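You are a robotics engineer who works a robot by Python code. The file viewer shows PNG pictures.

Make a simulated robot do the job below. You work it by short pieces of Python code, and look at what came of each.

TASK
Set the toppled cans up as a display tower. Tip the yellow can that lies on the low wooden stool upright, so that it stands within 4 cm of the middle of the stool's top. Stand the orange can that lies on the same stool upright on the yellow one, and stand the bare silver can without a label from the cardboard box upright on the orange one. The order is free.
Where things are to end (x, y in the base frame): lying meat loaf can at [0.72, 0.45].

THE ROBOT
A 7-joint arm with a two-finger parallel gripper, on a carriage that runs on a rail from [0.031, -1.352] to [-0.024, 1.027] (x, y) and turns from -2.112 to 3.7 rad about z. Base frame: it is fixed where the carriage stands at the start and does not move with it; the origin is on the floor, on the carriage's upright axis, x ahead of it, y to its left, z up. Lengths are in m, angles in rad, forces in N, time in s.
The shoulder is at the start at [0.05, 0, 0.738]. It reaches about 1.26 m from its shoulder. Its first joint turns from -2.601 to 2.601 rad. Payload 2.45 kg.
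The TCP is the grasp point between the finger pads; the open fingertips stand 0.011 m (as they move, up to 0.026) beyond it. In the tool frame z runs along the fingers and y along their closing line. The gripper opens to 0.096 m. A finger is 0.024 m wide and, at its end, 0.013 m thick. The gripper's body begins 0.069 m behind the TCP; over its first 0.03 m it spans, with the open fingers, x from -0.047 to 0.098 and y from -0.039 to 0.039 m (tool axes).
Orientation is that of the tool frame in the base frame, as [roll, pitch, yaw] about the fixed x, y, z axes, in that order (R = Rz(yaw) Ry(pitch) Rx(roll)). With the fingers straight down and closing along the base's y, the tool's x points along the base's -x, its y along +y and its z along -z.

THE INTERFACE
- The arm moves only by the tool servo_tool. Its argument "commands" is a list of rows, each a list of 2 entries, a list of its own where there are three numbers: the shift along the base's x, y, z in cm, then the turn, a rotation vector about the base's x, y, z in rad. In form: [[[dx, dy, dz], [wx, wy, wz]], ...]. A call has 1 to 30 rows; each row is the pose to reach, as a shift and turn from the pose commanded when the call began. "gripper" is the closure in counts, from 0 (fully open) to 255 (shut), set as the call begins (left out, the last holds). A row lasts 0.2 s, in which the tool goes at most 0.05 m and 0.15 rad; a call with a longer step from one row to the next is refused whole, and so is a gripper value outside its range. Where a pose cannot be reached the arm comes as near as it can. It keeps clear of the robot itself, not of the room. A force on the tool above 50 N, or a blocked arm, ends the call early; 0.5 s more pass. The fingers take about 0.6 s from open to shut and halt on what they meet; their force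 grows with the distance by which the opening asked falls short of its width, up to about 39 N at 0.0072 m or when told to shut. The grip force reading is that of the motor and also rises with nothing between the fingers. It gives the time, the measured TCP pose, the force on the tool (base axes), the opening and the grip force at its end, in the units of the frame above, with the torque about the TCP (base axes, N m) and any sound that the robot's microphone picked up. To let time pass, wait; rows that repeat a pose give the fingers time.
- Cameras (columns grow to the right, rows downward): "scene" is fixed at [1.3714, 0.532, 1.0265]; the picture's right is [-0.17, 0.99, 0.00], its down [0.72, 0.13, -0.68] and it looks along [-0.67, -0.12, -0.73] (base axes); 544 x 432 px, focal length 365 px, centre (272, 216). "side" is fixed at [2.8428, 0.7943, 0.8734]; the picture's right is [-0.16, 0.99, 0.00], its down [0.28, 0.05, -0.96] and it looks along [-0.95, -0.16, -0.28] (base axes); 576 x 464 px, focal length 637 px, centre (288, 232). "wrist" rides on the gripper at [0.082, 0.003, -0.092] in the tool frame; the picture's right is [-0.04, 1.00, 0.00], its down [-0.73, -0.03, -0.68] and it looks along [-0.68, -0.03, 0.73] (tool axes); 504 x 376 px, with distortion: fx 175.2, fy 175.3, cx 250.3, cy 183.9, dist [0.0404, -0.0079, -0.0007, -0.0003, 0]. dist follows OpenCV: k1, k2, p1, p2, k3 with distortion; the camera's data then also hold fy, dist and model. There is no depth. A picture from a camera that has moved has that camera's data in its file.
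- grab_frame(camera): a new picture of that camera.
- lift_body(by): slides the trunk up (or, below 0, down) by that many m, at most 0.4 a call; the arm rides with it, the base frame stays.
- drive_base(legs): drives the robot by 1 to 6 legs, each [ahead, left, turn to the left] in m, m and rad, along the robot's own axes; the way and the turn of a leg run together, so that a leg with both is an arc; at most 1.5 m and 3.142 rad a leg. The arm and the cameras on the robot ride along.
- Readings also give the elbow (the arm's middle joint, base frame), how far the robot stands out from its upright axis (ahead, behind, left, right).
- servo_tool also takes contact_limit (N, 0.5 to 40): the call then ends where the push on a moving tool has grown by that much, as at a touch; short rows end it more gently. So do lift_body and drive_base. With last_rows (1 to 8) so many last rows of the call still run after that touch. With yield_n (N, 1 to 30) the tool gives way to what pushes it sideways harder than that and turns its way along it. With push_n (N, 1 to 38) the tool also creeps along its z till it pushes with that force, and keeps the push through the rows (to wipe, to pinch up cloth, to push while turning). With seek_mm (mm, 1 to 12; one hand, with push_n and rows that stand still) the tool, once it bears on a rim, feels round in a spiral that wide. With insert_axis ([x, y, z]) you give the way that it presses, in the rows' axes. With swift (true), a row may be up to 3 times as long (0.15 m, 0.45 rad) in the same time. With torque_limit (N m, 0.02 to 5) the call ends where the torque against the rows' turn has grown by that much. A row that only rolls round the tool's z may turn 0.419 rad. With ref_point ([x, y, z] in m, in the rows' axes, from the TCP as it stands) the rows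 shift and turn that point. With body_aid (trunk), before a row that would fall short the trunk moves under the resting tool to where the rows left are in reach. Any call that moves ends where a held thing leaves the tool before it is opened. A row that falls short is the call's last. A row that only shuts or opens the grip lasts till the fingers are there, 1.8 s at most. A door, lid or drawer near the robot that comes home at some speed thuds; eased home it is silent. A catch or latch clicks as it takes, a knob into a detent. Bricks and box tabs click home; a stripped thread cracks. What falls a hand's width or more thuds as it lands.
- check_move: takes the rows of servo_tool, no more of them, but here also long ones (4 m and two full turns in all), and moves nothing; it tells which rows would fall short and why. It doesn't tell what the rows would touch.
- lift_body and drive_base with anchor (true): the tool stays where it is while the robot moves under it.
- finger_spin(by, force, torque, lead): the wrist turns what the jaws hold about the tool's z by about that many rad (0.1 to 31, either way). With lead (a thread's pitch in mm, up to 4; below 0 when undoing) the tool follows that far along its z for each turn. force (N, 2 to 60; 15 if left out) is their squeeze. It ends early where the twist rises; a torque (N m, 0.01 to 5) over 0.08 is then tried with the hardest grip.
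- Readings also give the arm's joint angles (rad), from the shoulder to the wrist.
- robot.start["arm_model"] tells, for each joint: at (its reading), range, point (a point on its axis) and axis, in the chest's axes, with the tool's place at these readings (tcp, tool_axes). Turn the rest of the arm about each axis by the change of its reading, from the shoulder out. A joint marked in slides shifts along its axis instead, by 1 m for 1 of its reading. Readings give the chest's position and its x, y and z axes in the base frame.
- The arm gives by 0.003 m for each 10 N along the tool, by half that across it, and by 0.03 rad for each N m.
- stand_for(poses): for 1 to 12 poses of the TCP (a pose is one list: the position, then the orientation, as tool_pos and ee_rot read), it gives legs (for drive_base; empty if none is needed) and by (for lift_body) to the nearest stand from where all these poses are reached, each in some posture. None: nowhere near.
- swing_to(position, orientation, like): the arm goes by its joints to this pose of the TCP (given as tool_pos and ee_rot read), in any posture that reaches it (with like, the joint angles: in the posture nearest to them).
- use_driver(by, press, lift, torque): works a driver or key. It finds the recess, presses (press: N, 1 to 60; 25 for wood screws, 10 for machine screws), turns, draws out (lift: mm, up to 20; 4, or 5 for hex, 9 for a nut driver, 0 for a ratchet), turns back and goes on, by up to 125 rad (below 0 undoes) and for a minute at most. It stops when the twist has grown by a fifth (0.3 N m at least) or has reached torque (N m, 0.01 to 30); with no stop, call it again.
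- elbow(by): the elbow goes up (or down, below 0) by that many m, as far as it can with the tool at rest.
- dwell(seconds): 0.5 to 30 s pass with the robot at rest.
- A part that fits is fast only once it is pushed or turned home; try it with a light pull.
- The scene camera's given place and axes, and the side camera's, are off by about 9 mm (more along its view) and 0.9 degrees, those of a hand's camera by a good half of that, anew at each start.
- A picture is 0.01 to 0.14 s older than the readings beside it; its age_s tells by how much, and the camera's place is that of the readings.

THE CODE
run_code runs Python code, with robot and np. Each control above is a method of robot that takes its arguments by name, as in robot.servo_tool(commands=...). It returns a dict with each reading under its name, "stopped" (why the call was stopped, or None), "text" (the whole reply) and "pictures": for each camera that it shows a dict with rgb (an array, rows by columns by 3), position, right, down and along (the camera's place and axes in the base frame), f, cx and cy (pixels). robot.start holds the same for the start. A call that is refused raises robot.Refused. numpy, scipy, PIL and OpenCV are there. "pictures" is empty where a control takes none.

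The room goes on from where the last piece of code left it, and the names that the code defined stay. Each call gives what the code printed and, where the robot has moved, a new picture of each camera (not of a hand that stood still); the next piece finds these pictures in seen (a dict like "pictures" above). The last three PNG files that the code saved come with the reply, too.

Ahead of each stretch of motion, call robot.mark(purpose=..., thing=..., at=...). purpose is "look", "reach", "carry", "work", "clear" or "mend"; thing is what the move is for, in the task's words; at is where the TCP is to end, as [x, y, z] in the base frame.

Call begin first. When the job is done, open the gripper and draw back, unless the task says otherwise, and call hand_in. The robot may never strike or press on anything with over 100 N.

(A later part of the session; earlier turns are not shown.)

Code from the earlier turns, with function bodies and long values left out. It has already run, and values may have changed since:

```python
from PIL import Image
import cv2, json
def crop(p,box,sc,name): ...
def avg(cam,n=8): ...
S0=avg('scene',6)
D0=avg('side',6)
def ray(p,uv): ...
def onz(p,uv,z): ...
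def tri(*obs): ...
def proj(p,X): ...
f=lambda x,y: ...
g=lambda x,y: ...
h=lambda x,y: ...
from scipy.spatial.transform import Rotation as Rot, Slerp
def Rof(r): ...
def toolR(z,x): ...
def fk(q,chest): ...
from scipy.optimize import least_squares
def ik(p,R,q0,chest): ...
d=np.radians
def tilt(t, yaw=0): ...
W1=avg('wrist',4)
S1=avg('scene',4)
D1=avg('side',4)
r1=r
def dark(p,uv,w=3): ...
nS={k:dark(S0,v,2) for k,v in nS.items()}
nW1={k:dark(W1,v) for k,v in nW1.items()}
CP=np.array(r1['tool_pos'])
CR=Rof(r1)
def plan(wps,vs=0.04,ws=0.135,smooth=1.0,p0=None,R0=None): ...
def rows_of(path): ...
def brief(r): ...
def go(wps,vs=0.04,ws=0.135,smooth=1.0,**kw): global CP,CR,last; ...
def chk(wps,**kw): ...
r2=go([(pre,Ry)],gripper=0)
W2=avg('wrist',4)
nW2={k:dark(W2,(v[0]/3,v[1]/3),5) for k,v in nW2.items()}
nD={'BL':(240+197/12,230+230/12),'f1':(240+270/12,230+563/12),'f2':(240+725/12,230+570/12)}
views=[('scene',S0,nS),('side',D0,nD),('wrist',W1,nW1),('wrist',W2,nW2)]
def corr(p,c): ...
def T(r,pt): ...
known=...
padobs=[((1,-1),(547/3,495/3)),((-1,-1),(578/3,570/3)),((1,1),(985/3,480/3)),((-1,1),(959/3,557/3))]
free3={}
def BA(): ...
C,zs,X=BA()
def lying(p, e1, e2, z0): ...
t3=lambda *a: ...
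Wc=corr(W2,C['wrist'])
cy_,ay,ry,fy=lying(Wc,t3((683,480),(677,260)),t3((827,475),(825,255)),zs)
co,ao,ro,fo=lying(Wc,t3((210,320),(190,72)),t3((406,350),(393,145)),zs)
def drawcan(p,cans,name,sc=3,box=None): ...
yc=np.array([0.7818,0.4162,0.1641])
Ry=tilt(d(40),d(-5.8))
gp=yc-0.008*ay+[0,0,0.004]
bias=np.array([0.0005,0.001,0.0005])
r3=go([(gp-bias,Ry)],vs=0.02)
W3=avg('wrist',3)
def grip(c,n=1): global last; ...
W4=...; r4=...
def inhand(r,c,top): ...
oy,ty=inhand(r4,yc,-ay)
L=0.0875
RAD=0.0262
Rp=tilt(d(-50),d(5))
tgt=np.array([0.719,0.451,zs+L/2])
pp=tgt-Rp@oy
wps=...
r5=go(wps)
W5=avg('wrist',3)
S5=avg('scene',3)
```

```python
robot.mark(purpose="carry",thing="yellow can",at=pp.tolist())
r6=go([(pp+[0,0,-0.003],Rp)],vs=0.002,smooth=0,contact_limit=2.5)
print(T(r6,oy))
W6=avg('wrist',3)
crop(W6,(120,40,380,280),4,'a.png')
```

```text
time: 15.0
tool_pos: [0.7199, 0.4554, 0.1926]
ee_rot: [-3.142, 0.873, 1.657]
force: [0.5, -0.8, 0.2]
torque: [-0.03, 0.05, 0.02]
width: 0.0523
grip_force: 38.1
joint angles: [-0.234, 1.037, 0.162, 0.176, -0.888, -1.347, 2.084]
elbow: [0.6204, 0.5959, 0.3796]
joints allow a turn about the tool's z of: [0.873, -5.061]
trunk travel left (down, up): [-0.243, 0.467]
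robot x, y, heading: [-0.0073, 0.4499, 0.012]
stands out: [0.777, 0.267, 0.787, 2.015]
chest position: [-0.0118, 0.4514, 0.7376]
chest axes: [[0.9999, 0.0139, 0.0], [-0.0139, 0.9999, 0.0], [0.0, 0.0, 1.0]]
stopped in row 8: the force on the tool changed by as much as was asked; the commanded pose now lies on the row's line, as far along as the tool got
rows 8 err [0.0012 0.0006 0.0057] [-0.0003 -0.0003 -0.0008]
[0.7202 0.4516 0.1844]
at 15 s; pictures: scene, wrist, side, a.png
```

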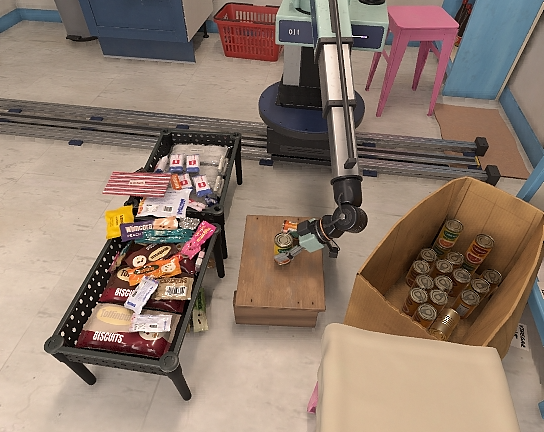

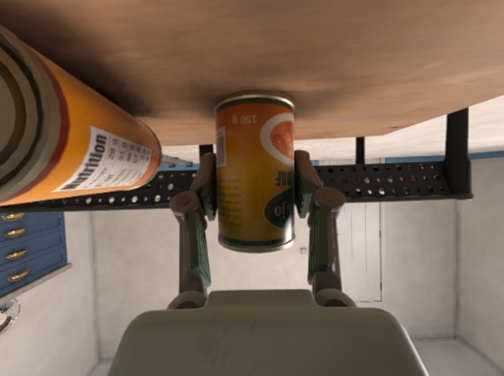

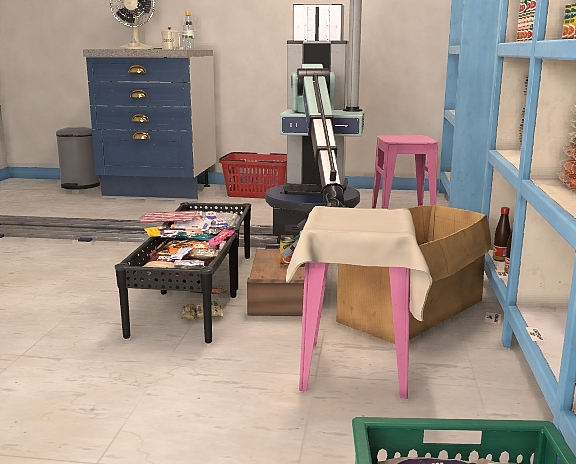

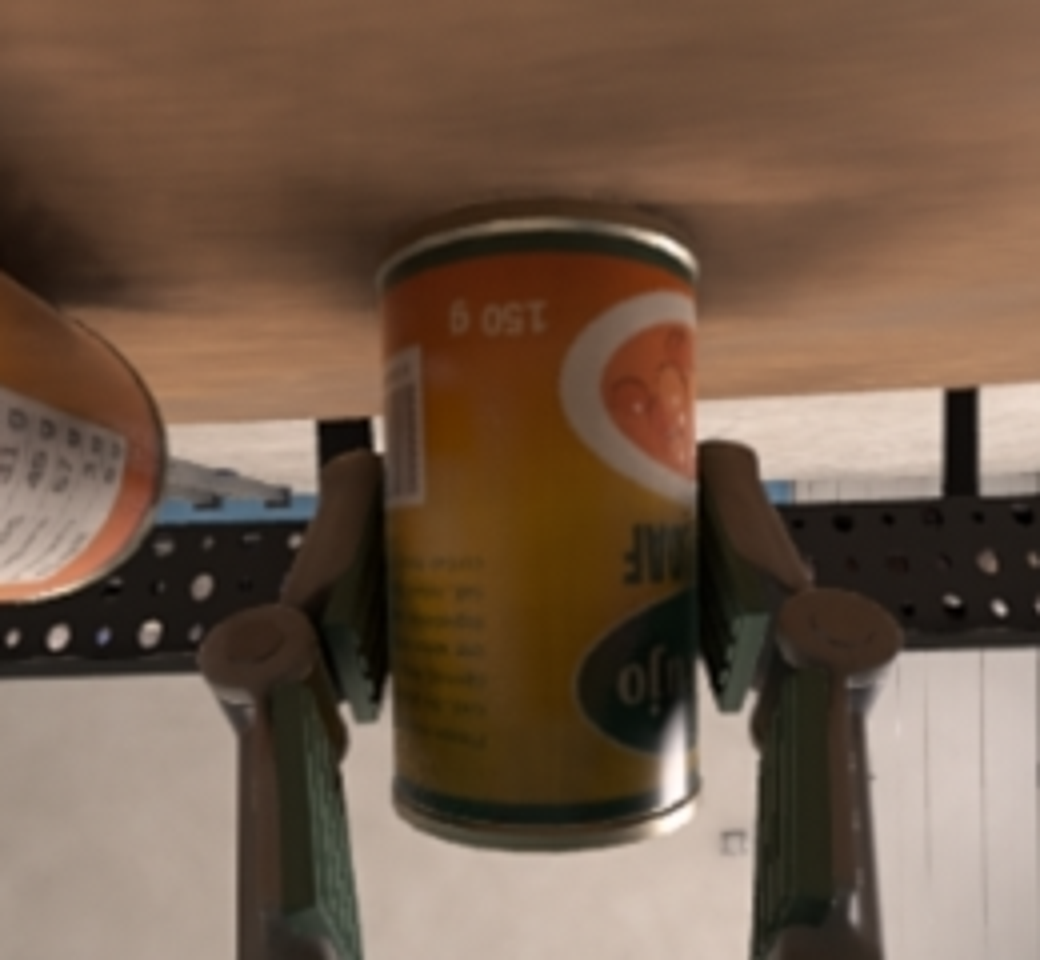

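```python
zs=0.140
oc=np.array([0.6325,0.484,zs+0.0265])
Ro=tilt(d(-38),d(-5.8));go_=oc+0.008*ao+[0,0,0.002]
back=CP-0.08*CR[:,2]
robot.mark(purpose="clear",thing="yellow can",at=back.tolist())
r7=grip(52)
W7=avg('wrist',2)
wps=[(back,CR,0.02),(go_-0.09*Ro[:,2]+[0,0.003,0.005],Ro,0.03)]
chk(wps)
if r7['width']>0.066:
    robot.mark(purpose="reach",thing="orange can",at=go_.tolist())
    r8=go(wps,smooth=0.8)
    W8=avg('wrist',3)
    drawcan(corr(W8,C['wrist']),[(oc,ao,RAD,L),(np.array([0.7202,0.4535,zs+L/2]),[0,0,1],RAD,L)],'a.png',3)
```

```text
time: 15.8
tool_pos: [0.7187, 0.455, 0.1932]
ee_rot: [-3.142, 0.873, 1.657]
force: [0.3, 0.3, 0.1]
mean force: [-0.07, 0.14, 0.2]
torque: [0.02, 0.01, 0.01]
width: 0.0765
grip_force: 0.0
joint angles: [-0.234, 1.037, 0.162, 0.176, -0.888, -1.347, 2.084]
elbow: [0.6238, 0.6017, 0.3838]
joints allow a turn about the tool's z of: [0.873, -5.061]
trunk travel left (down, up): [-0.243, 0.467]
robot x, y, heading: [-0.0073, 0.4499, 0.012]
stands out: [0.788, 0.267, 0.787, 2.015]
chest position: [-0.0118, 0.4514, 0.7377]
chest axes: [[0.9999, 0.0139, 0.0], [-0.0139, 0.9999, 0.0], [0.0, 0.0, 1.0]]
every row is in reach
time: 18.1
tool_pos: [0.6391, 0.548, 0.2437]
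ee_rot: [3.134, 0.664, 1.465]
force: [-0.3, 0.1, -0.6]
torque: [0.01, 0.0, 0.02]
width: 0.0762
grip_force: 0.1
joint angles: [-0.344, 1.112, 0.127, 0.141, -0.59, -1.461, 2.204]
elbow: [0.5652, 0.649, 0.4586]
joints allow a turn about the tool's z of: [0.698, -5.061]
trunk travel left (down, up): [-0.243, 0.467]
robot x, y, heading: [-0.0073, 0.4499, 0.012]
stands out: [0.718, 0.267, 0.787, 2.015]
chest position: [-0.0118, 0.4514, 0.7377]
chest axes: [[0.9999, 0.0139, 0.0], [-0.0139, 0.9999, 0.0], [0.0, 0.0, 1.0]]
rows 9 err [ 0.0002 -0.0021 -0.0007] [-0.0014 -0.0059  0.0001]
at 18 s; pictures: scene, wrist, side, a.png
```

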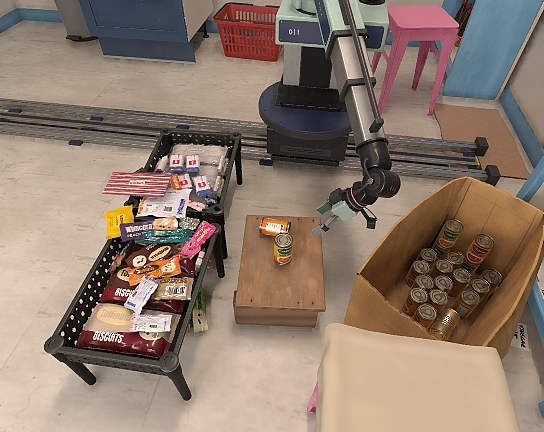

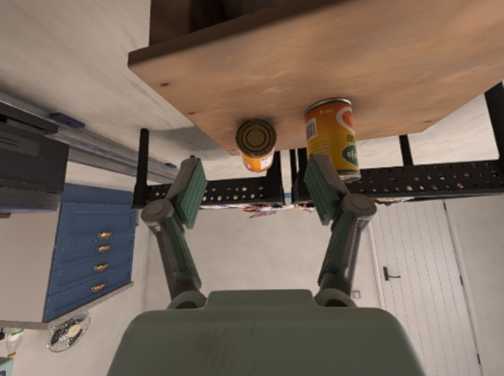

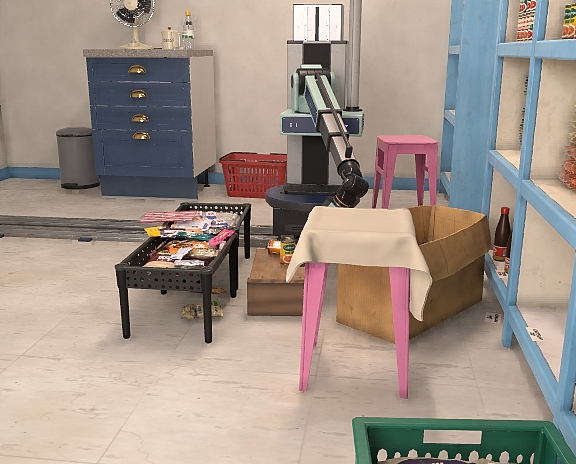

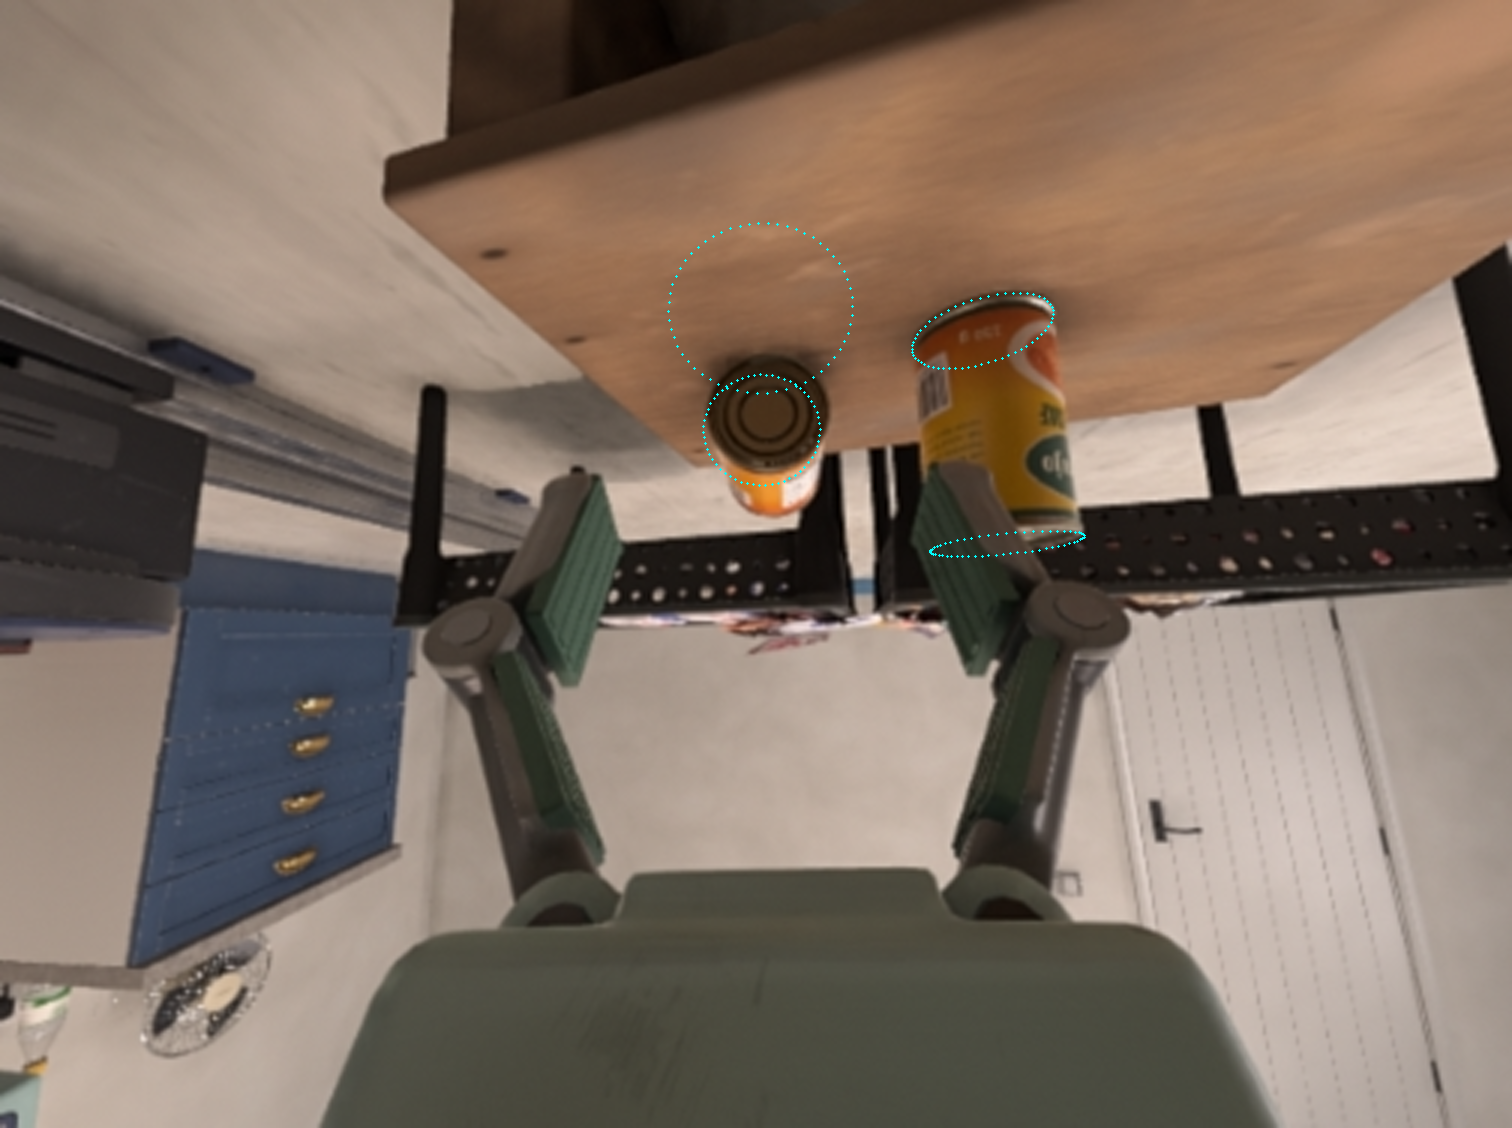

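```python
S8=avg('scene',3);W8b=avg('wrist',3)
crop(W7,(0,0,504,376),2,'a.png')
crop(S8,(240,200,320,280),12,'b.png')
crop(W8b,(220,105,300,185),12,'c.png')
print(np.abs(W8b['rgb']-W8['rgb'])[105:185,220:300].mean())
```

```text
0.8002430555555556
at 18 s; pictures: a.png, b.png, c.png
```

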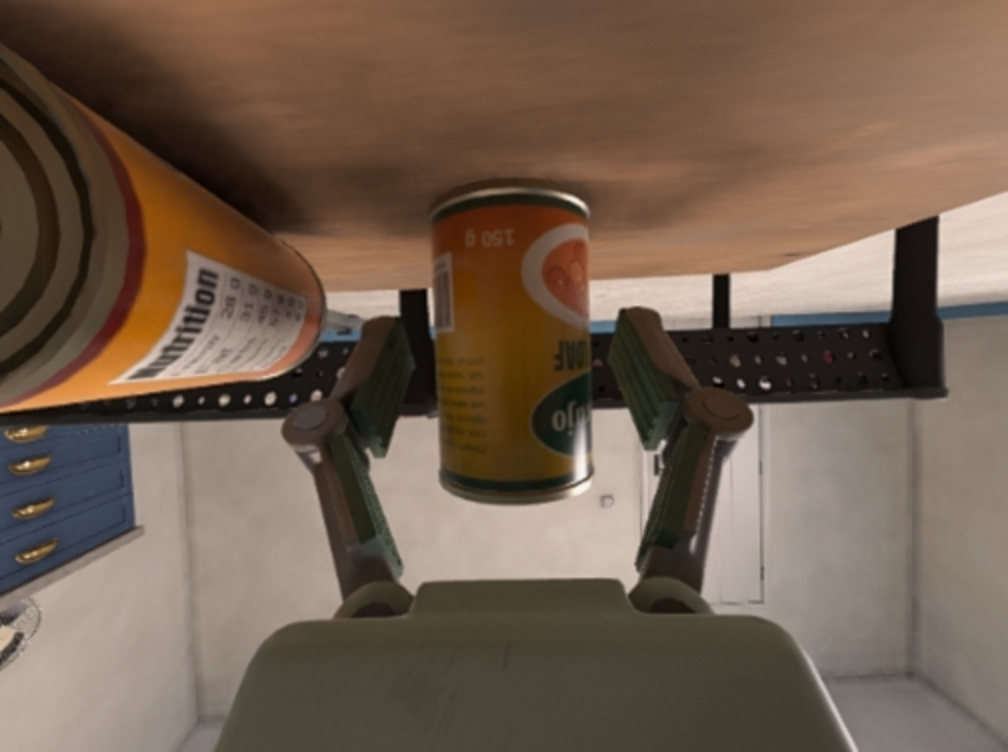

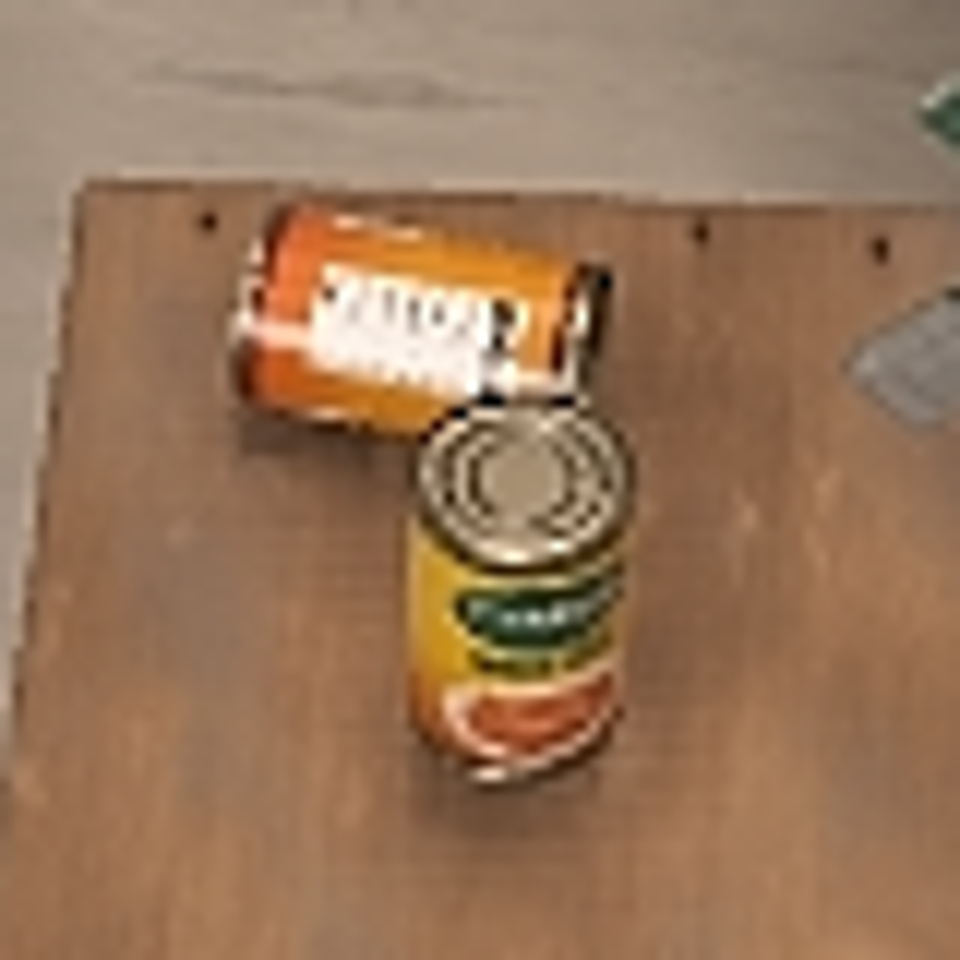

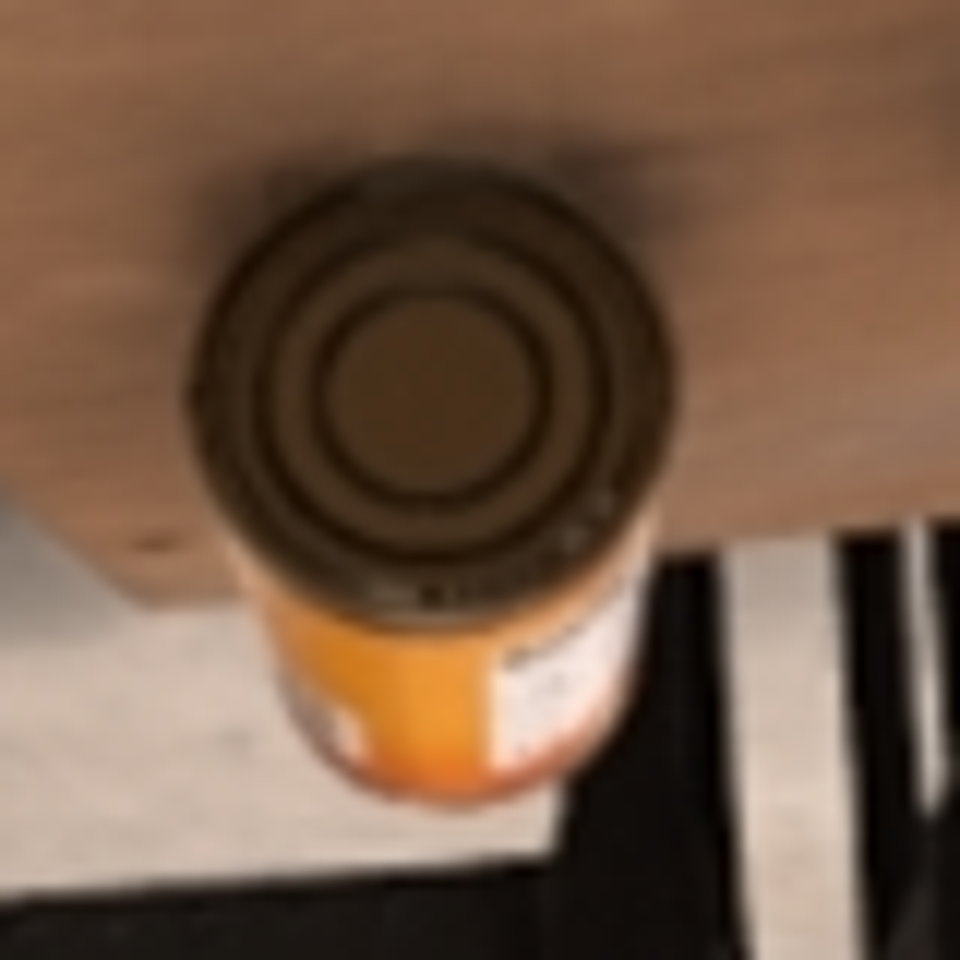

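```python
for r_,W_ in [(r1,W1),(r2,W2),(r3,W3),(r4,W4),(r5,W5),(r6,W6),(r7,W7),(r8,W8)]:
    R=Rof(r_);print(R.T@(W_['position']-np.array(r_['tool_pos'])),R.T@W_['along'],R.T@(r_['pictures']['wrist']['position']-np.array(r_['tool_pos'])) if 'wrist' in r_['pictures'] else None)
def nails(p,dd,w=5): return {k:dark(p,(v[0]/3,v[1]/3),w) for k,v in dd.items()}
nW3=nails(W3,{'mid':(493,379),'f1':(1114,558),'f2':(1002,87),'b1':(85,861)},7);nW3.update(BL=(75/3,988/3),ft1=(1412/3,724/3),pk=(1298/3,100/3))
nW4=nails(W4,{'mid':(492,380),'f1':(1111,559),'f2':(1001,89),'b1':(81,863)},7);nW4.update(BL=(72/3,991/3),FL=(1207/3,692/3))
nW8=nails(W8,{'b3':(493,254),'b2':(575,340),'f1':(1285,366)},5);nW8.update(BR=(385/3,200/3),BL=(220+140/12,105+608/12),FL=(1266/3,396/3),b1=(220+150/12,105+545/12))
views+= [('wrist',W3,nW3),('wrist',W4,nW4),('wrist',W8,nW8)]
C,zs_,X=BA()
print('centre',np.mean([X[k] for k in ['BL','BR','FL','FR']],0))
Wc=corr(W8b,C['wrist']);Sc=corr(S8,C['scene'])
k=lambda x,y:(220+x/12,105+y/12);f8=lambda x,y:(240+x/12,200+y/12)
print('near end',onz(Wc,k(432,397),zs_+0.0265))
print(lying(Wc,[k(280,680),k(215,515)],[k(636,660),k(665,500)],zs_))
q=np.array([onz(Sc,f8(*p),zs_+0.0265) for p in [(280,203),(612,270),(226,392)]]);print(q,(q[1]+q[2])/2,np.degrees(np.arctan2(-(q[1]-q[0])[0],(q[1]-q[0])[1])))
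print('yellow top',onz(Sc,f8(525,478),zs_+L))
```

```text
[ 0.0792  0.0021 -0.0925] [-0.6789 -0.0265  0.7338] None
[ 0.0816  0.0051 -0.0925] [-0.6782 -0.0296  0.7344] None
[ 0.0812  0.0019 -0.091 ] [-0.6782 -0.0277  0.7344] None
[ 0.0826  0.0018 -0.0922] [-0.678  -0.028   0.7344] None
[ 0.0806  0.0055 -0.0917] [-0.6795 -0.0293  0.7331] None
[ 0.0822  0.0033 -0.0918] [-0.6792 -0.028   0.7334] None
[ 0.0834  0.005  -0.0911] [-0.6782 -0.0277  0.7345] None
[ 0.0831  0.003  -0.0921] [-0.6773 -0.0261  0.7352] None
scene ft1 [ 1.2125 -1.0429]
wrist pk [-0.7048 -1.1196]
wrist mid [-1.0473  0.1534]
wrist f1 [-1.2573  0.1879]
wrist f2 [-1.2729  0.2321]
wrist pk [-1.4764  0.615 ]
wrist f1 [ 1.1348 -0.261 ]
wrist f2 [ 0.8995 -1.0509]
wrist ft1 [1.6362 0.4529]
wrist pk [ 1.3494 -0.7666]
wrist mid [1.3984 0.7171]
wrist f2 [-0.0265  1.4441]
wrist b1 [ 2.0649 -0.2196]
wrist BL [ 2.0213 -0.2704]
cost 65.2300719143823 
 [[-0.0049 -0.0029  0.0051  0.0082  0.0053  0.0016]
 [ 0.0038 -0.0016  0.0123 -0.0053 -0.0021 -0.0102]
 [-0.0008  0.0025 -0.0001  0.0042  0.0051 -0.0028]] [0.138  0.0118 0.0099] sd [0.0004 0.0006 0.0005 0.0017 0.0015 0.002 ] 0.0003926048122857666
centre [0.7163 0.4517 0.1377]
near end [0.6323 0.4517 0.1645]
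(array([0.6291, 0.3877, 0.1645]), array([0.0518, 0.9987, 0.    ]), np.float64(0.02645419022745027), array([-0.0402,  0.0401, -0.0402,  0.0401]))
[[0.5909 0.3696 0.1645]
 [0.5982 0.4596 0.1645]
 [0.6577 0.3689 0.1645]] [0.6279 0.4142 0.1645] -4.629832363932325
yellow top [0.7207 0.4544 0.2255]
at 18 s; pictures: none, as the robot has not moved
```

```python
zs=0.139
ao=np.array([np.sin(d(4)),np.cos(d(4)),0]);oc=np.array([0.629,0.411,zs+0.0265])
Ro=tilt(d(-38),d(-4));go_=oc+0.006*ao+[-0.001,0,0.003]
robot.mark(purpose="reach",thing="orange can",at=go_.tolist())
r9=go([(go_+0.032*ao+[0,0,0.06],Ro)],vs=0.03,smooth=0.8,gripper=80)
W9=avg('wrist',3);S9=avg('scene',3)
ycs=np.array([0.7202,0.4535,zs+L/2])
drawcan(corr(W9,C['wrist']),[(oc,ao,RAD,L),(ycs,[0,0,1],RAD,L)],'a.png',3)
drawcan(corr(S9,C['scene']),[(oc,ao,RAD,L),(ycs,[0,0,1],RAD,L)],'b.png',10,(240,180,340,280))
```

```text
time: 19.7
tool_pos: [0.632, 0.4491, 0.2277]
ee_rot: [3.138, 0.659, 1.499]
force: [0.0, 0.9, 1.1]
torque: [-0.01, 0.02, 0.0]
width: 0.0658
grip_force: 0.1
joint angles: [-0.199, 1.068, 0.113, 0.127, -0.651, -1.335, 2.1]
elbow: [0.5538, 0.564, 0.447]
joints allow a turn about the tool's z of: [0.873, -5.061]
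trunk travel left (down, up): [-0.243, 0.467]
robot x, y, heading: [-0.0073, 0.4499, 0.012]
stands out: [0.704, 0.267, 0.787, 2.015]
chest position: [-0.0118, 0.4514, 0.7377]
chest axes: [[0.9999, 0.0139, 0.0], [-0.0139, 0.9999, 0.0], [0.0, 0.0, 1.0]]
rows 6 err [ 0.0013  0.0002 -0.0008] [ 0.004  -0.0031  0.0002]
at 20 s; pictures: scene, wrist, side, a.png, b.png
```

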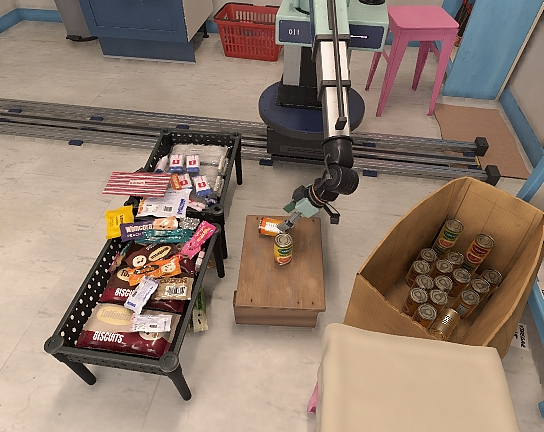

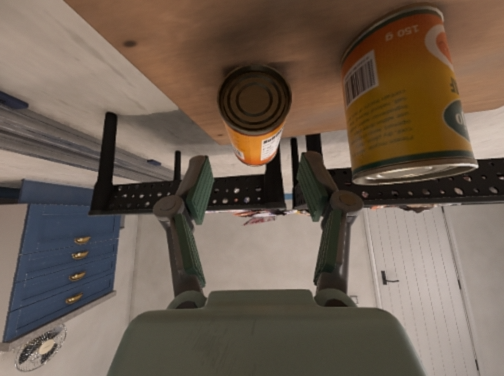

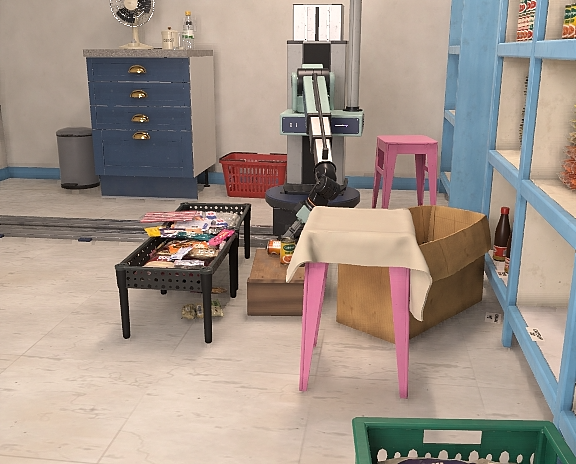

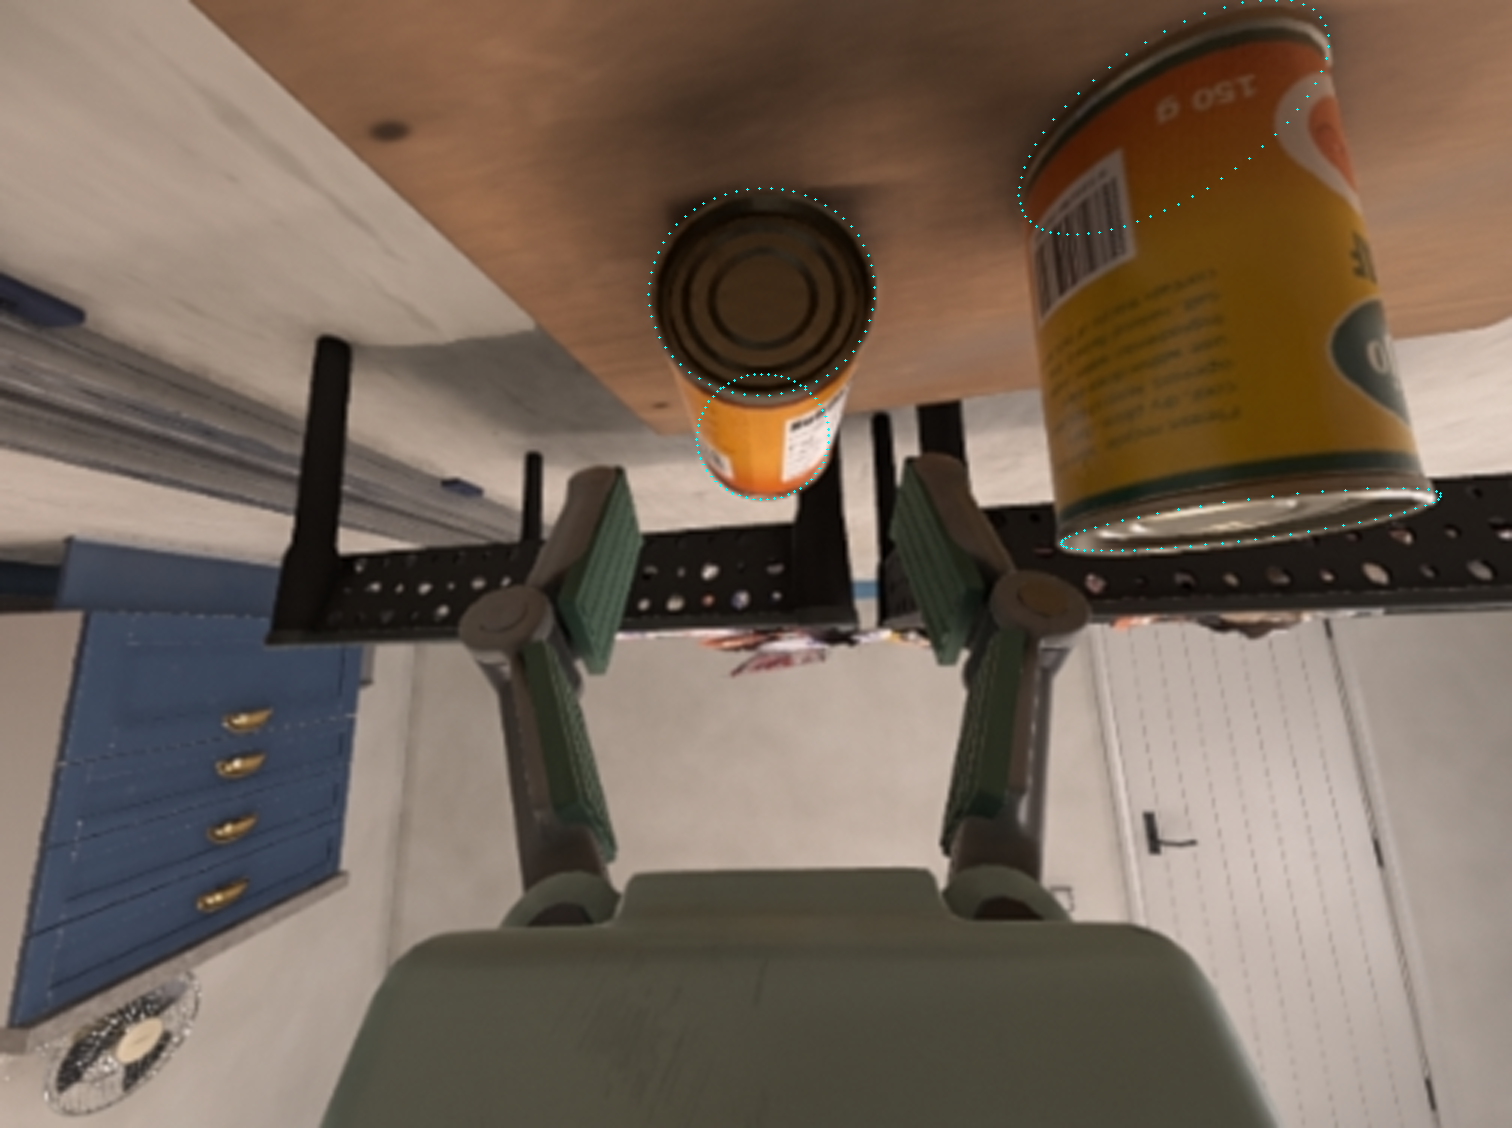

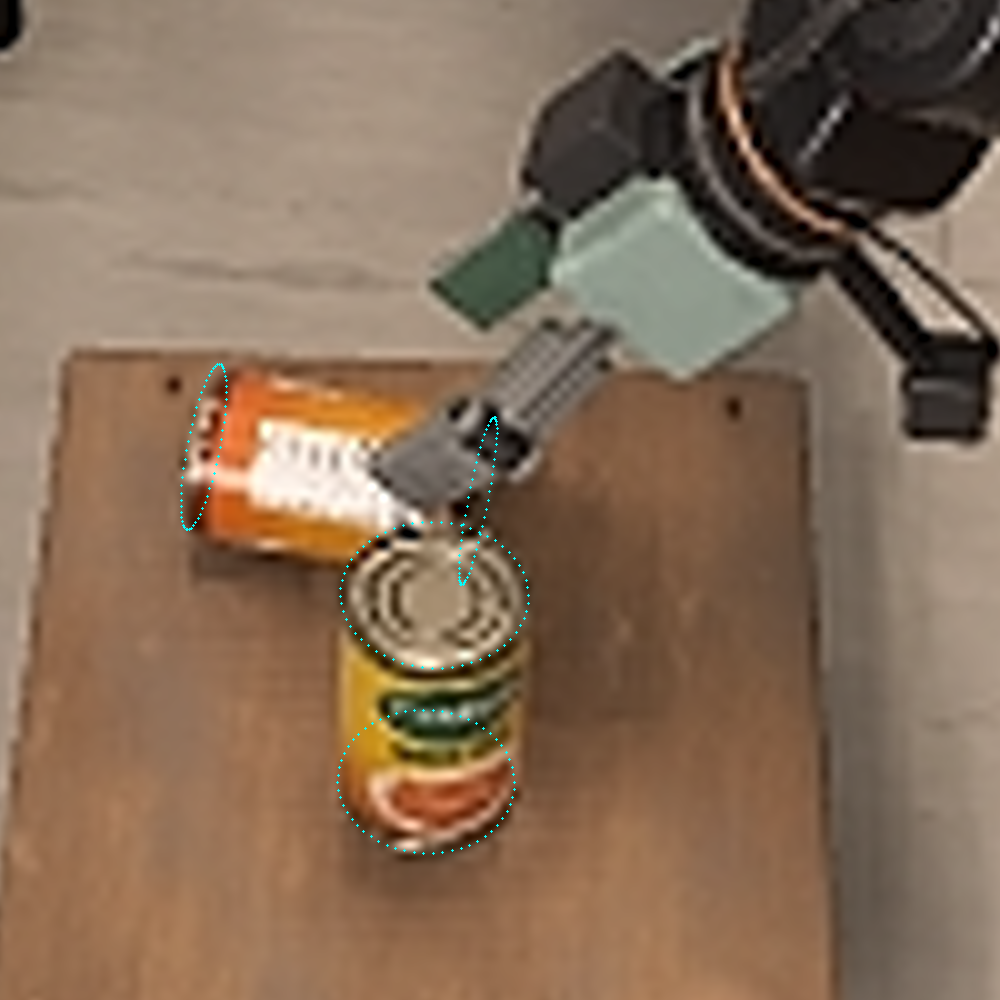

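```python
robot.mark(purpose="reach",thing="orange can",at=go_.tolist())
r10=go([(go_+[-0.001,0,0.0005],Ro)],vs=0.016,smooth=0.8)
W10=avg('wrist',3)
drawcan(corr(W10,C['wrist']),[(oc,ao,RAD,L),(ycs,[0,0,1],RAD,L)],'a.png',2)
if not r10['stopped'] and np.linalg.norm(r10['force'])<3:
    r11=grip(255)
    W11=avg('wrist',3);S11=avg('scene',3)
    drawcan(corr(W11,C['wrist']),[(oc,ao,RAD,L)],'b.png',3)
    drawcan(corr(S11,C['scene']),[(oc,ao,RAD,L),(ycs,[0,0,1],RAD,L)],'c.png',10,(240,180,340,280))
```

```text
time: 21.4
tool_pos: [0.6266, 0.4156, 0.1656]
ee_rot: [3.14, 0.662, 1.498]
force: [0.3, 0.6, -0.3]
torque: [0.02, 0.0, -0.02]
width: 0.0658
grip_force: 0.0
joint angles: [-0.145, 0.984, 0.126, 0.138, -0.684, -1.243, 2.117]
elbow: [0.5521, 0.5354, 0.3921]
joints allow a turn about the tool's z of: [0.873, -5.061]
trunk travel left (down, up): [-0.243, 0.467]
robot x, y, heading: [-0.0073, 0.4499, 0.012]
stands out: [0.698, 0.267, 0.787, 2.015]
chest position: [-0.0118, 0.4514, 0.7377]
chest axes: [[0.9999, 0.0139, 0.0], [-0.0139, 0.9999, 0.0], [0.0, 0.0, 1.0]]
rows 6 err [-0.0008 -0.0014 -0.0034] [ 0.0011 -0.0013 -0.002 ]
time: 22.4
tool_pos: [0.6266, 0.4155, 0.1658]
ee_rot: [3.14, 0.662, 1.498]
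force: [-0.2, 0.7, 0.6]
mean force: [0.08, -0.09, 0.23]
torque: [-0.01, 0.02, -0.01]
width: 0.0521
grip_force: 39.0
joint angles: [-0.145, 0.984, 0.126, 0.138, -0.684, -1.243, 2.117]
elbow: [0.5521, 0.5354, 0.3921]
joints allow a turn about the tool's z of: [0.873, -5.061]
trunk travel left (down, up): [-0.243, 0.467]
robot x, y, heading: [-0.0073, 0.4499, 0.012]
stands out: [0.698, 0.267, 0.787, 2.015]
chest position: [-0.0118, 0.4514, 0.7377]
chest axes: [[0.9999, 0.0139, 0.0], [-0.0139, 0.9999, 0.0], [0.0, 0.0, 1.0]]
at 22 s; pictures: scene, wrist, side, a.png, b.png, c.png
```

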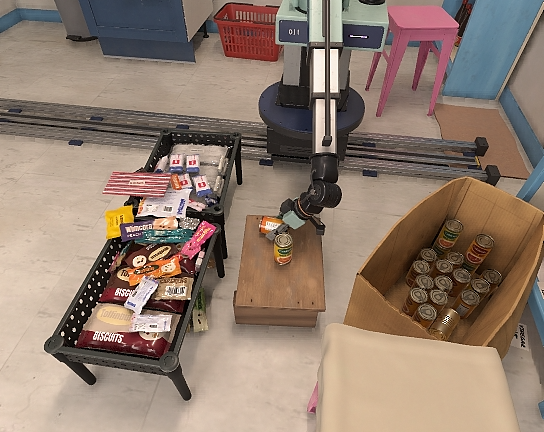

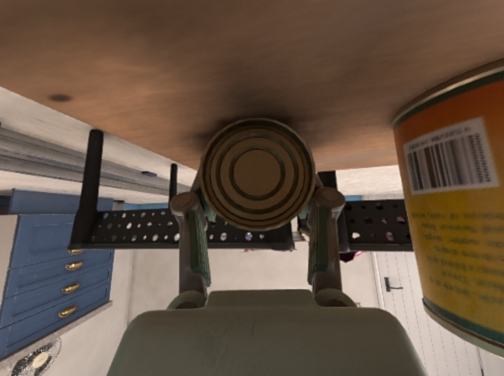

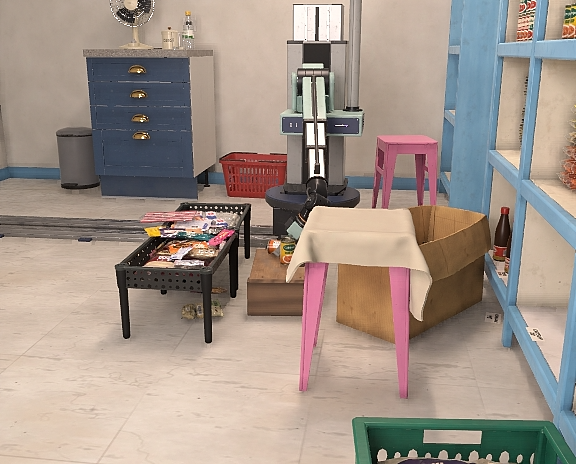

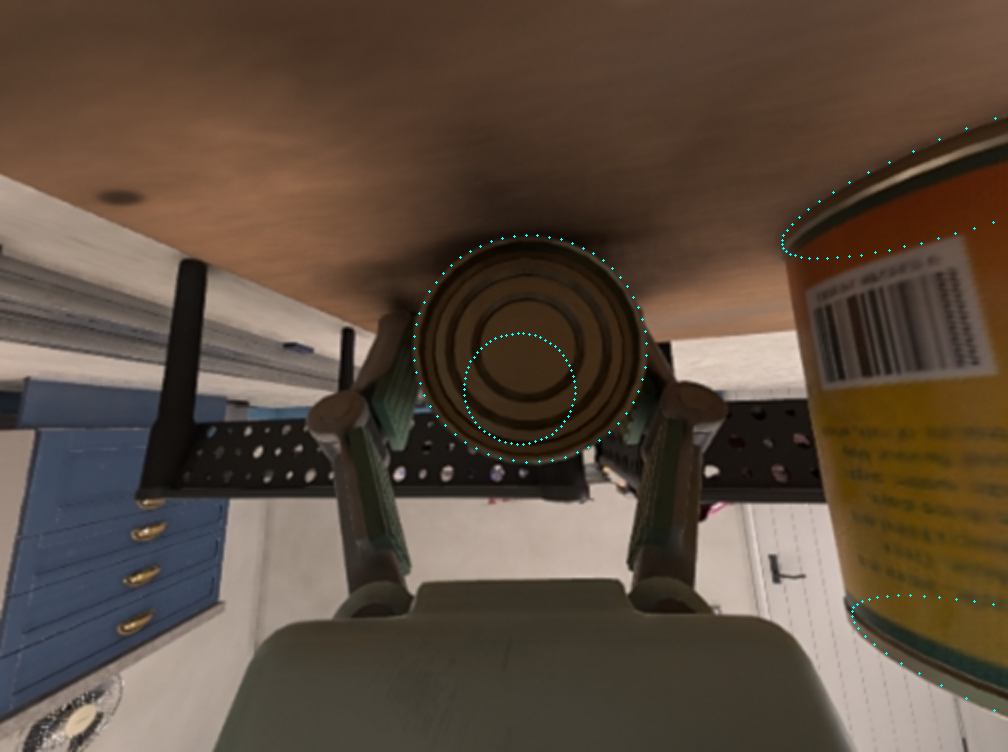

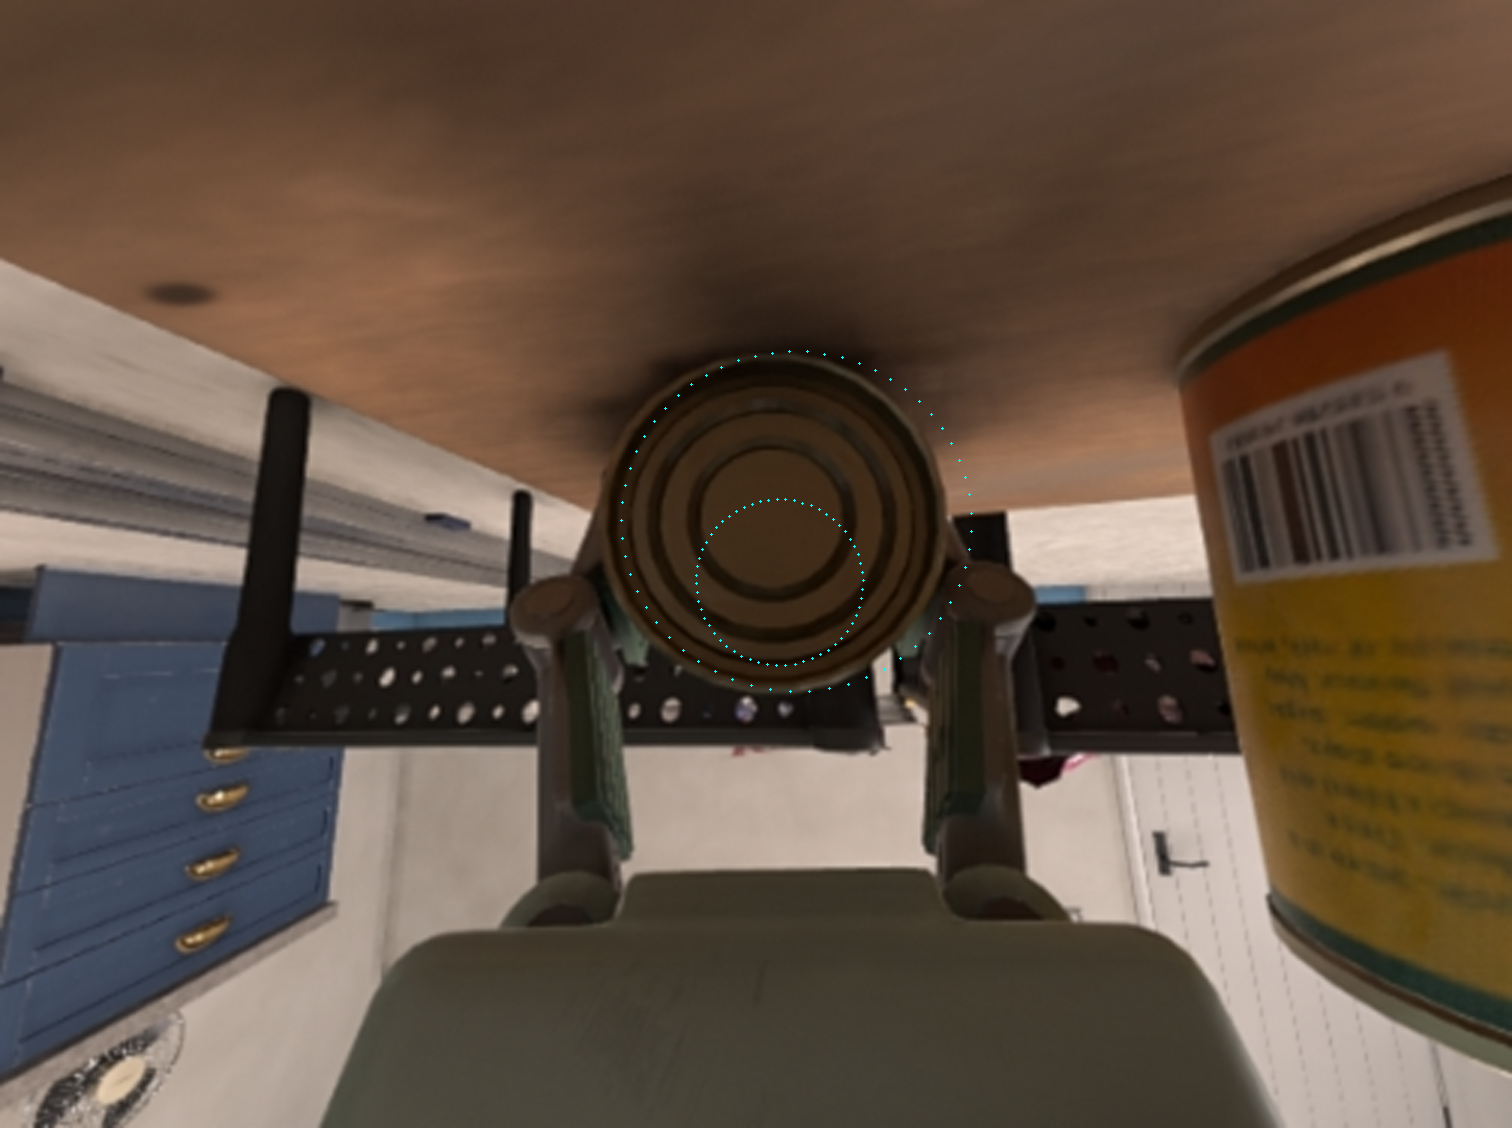

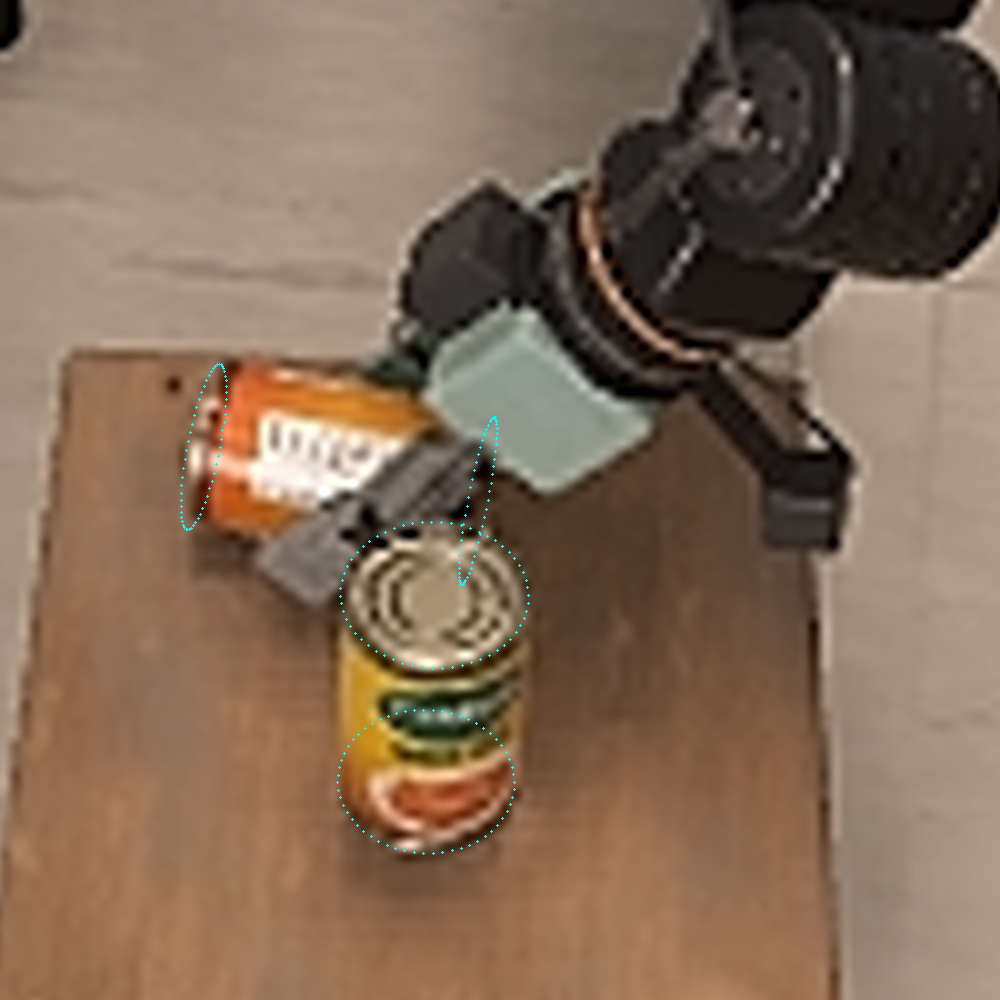

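```python
oo,to=inhand(r11,oc,ao);print(oo,to)
Rq=tilt(d(52),d(-4));print(Rq@to)
tgt=np.array([0.7200,0.4535,0.140+1.5*L]);pq=tgt-Rq@oo;print(pq)
wps=[(CP+[-0.003,0,0.045],CR,0.025),([0.632,0.435,0.30],tilt(d(5),d(-4))),([0.70,0.452,0.315],tilt(d(42),d(-4))),(pq+[0,0,0.016],Rq,0.02)]
chk(wps)
robot.mark(purpose="carry",thing="orange can",at=pq.tolist())
r12=go(wps)
W12=avg('wrist',3);S12=avg('scene',3);D12=avg('side',3)
cc=[(T(r12,oo),Rof(r12)@to,RAD,L),(ycs,[0,0,1],RAD,L)];print(cc)
drawcan(corr(W12,C['wrist']),cc,'a.png',3)
crop(S12,(255,195,315,275),12,'b.png')
crop(D12,(265,195,315,270),12,'c.png')
```

```text
[-0.0032  0.      0.0029] [ 0.7888 -0.002  -0.6147]
[-0.0019  0.0014  1.    ]
[0.72   0.4532 0.2756]
every row is in reach
time: 26.2
tool_pos: [0.7196, 0.4533, 0.2902]
ee_rot: [3.138, -0.907, 1.505]
force: [0.0, -0.2, -1.5]
torque: [-0.02, 0.01, -0.01]
width: 0.0521
grip_force: 38.9
joint angles: [0.264, 1.143, 0.143, 0.155, 0.897, -1.442, 1.124]
elbow: [0.6188, 0.305, 0.4672]
joints allow a turn about the tool's z of: [1.745, -4.014]
trunk travel left (down, up): [-0.243, 0.467]
robot x, y, heading: [-0.0073, 0.4499, 0.012]
stands out: [0.775, 0.267, 0.787, 2.015]
chest position: [-0.0117, 0.4514, 0.7377]
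chest axes: [[0.9999, 0.0139, -0.0001], [-0.0139, 0.9999, 0.0], [0.0001, 0.0, 1.0]]
rows 16 err [-0.0004  0.0001 -0.0014] [-0.0007 -0.0022  0.0012]
[(array([0.7196, 0.4536, 0.2859]), array([-0.0041,  0.0021,  1.    ]), 0.0262, 0.0875), (array([0.7202, 0.4535, 0.1828]), [0, 0, 1], 0.0262, 0.0875)]
at 26 s; pictures: scene, wrist, side, a.png, b.png, c.png
```

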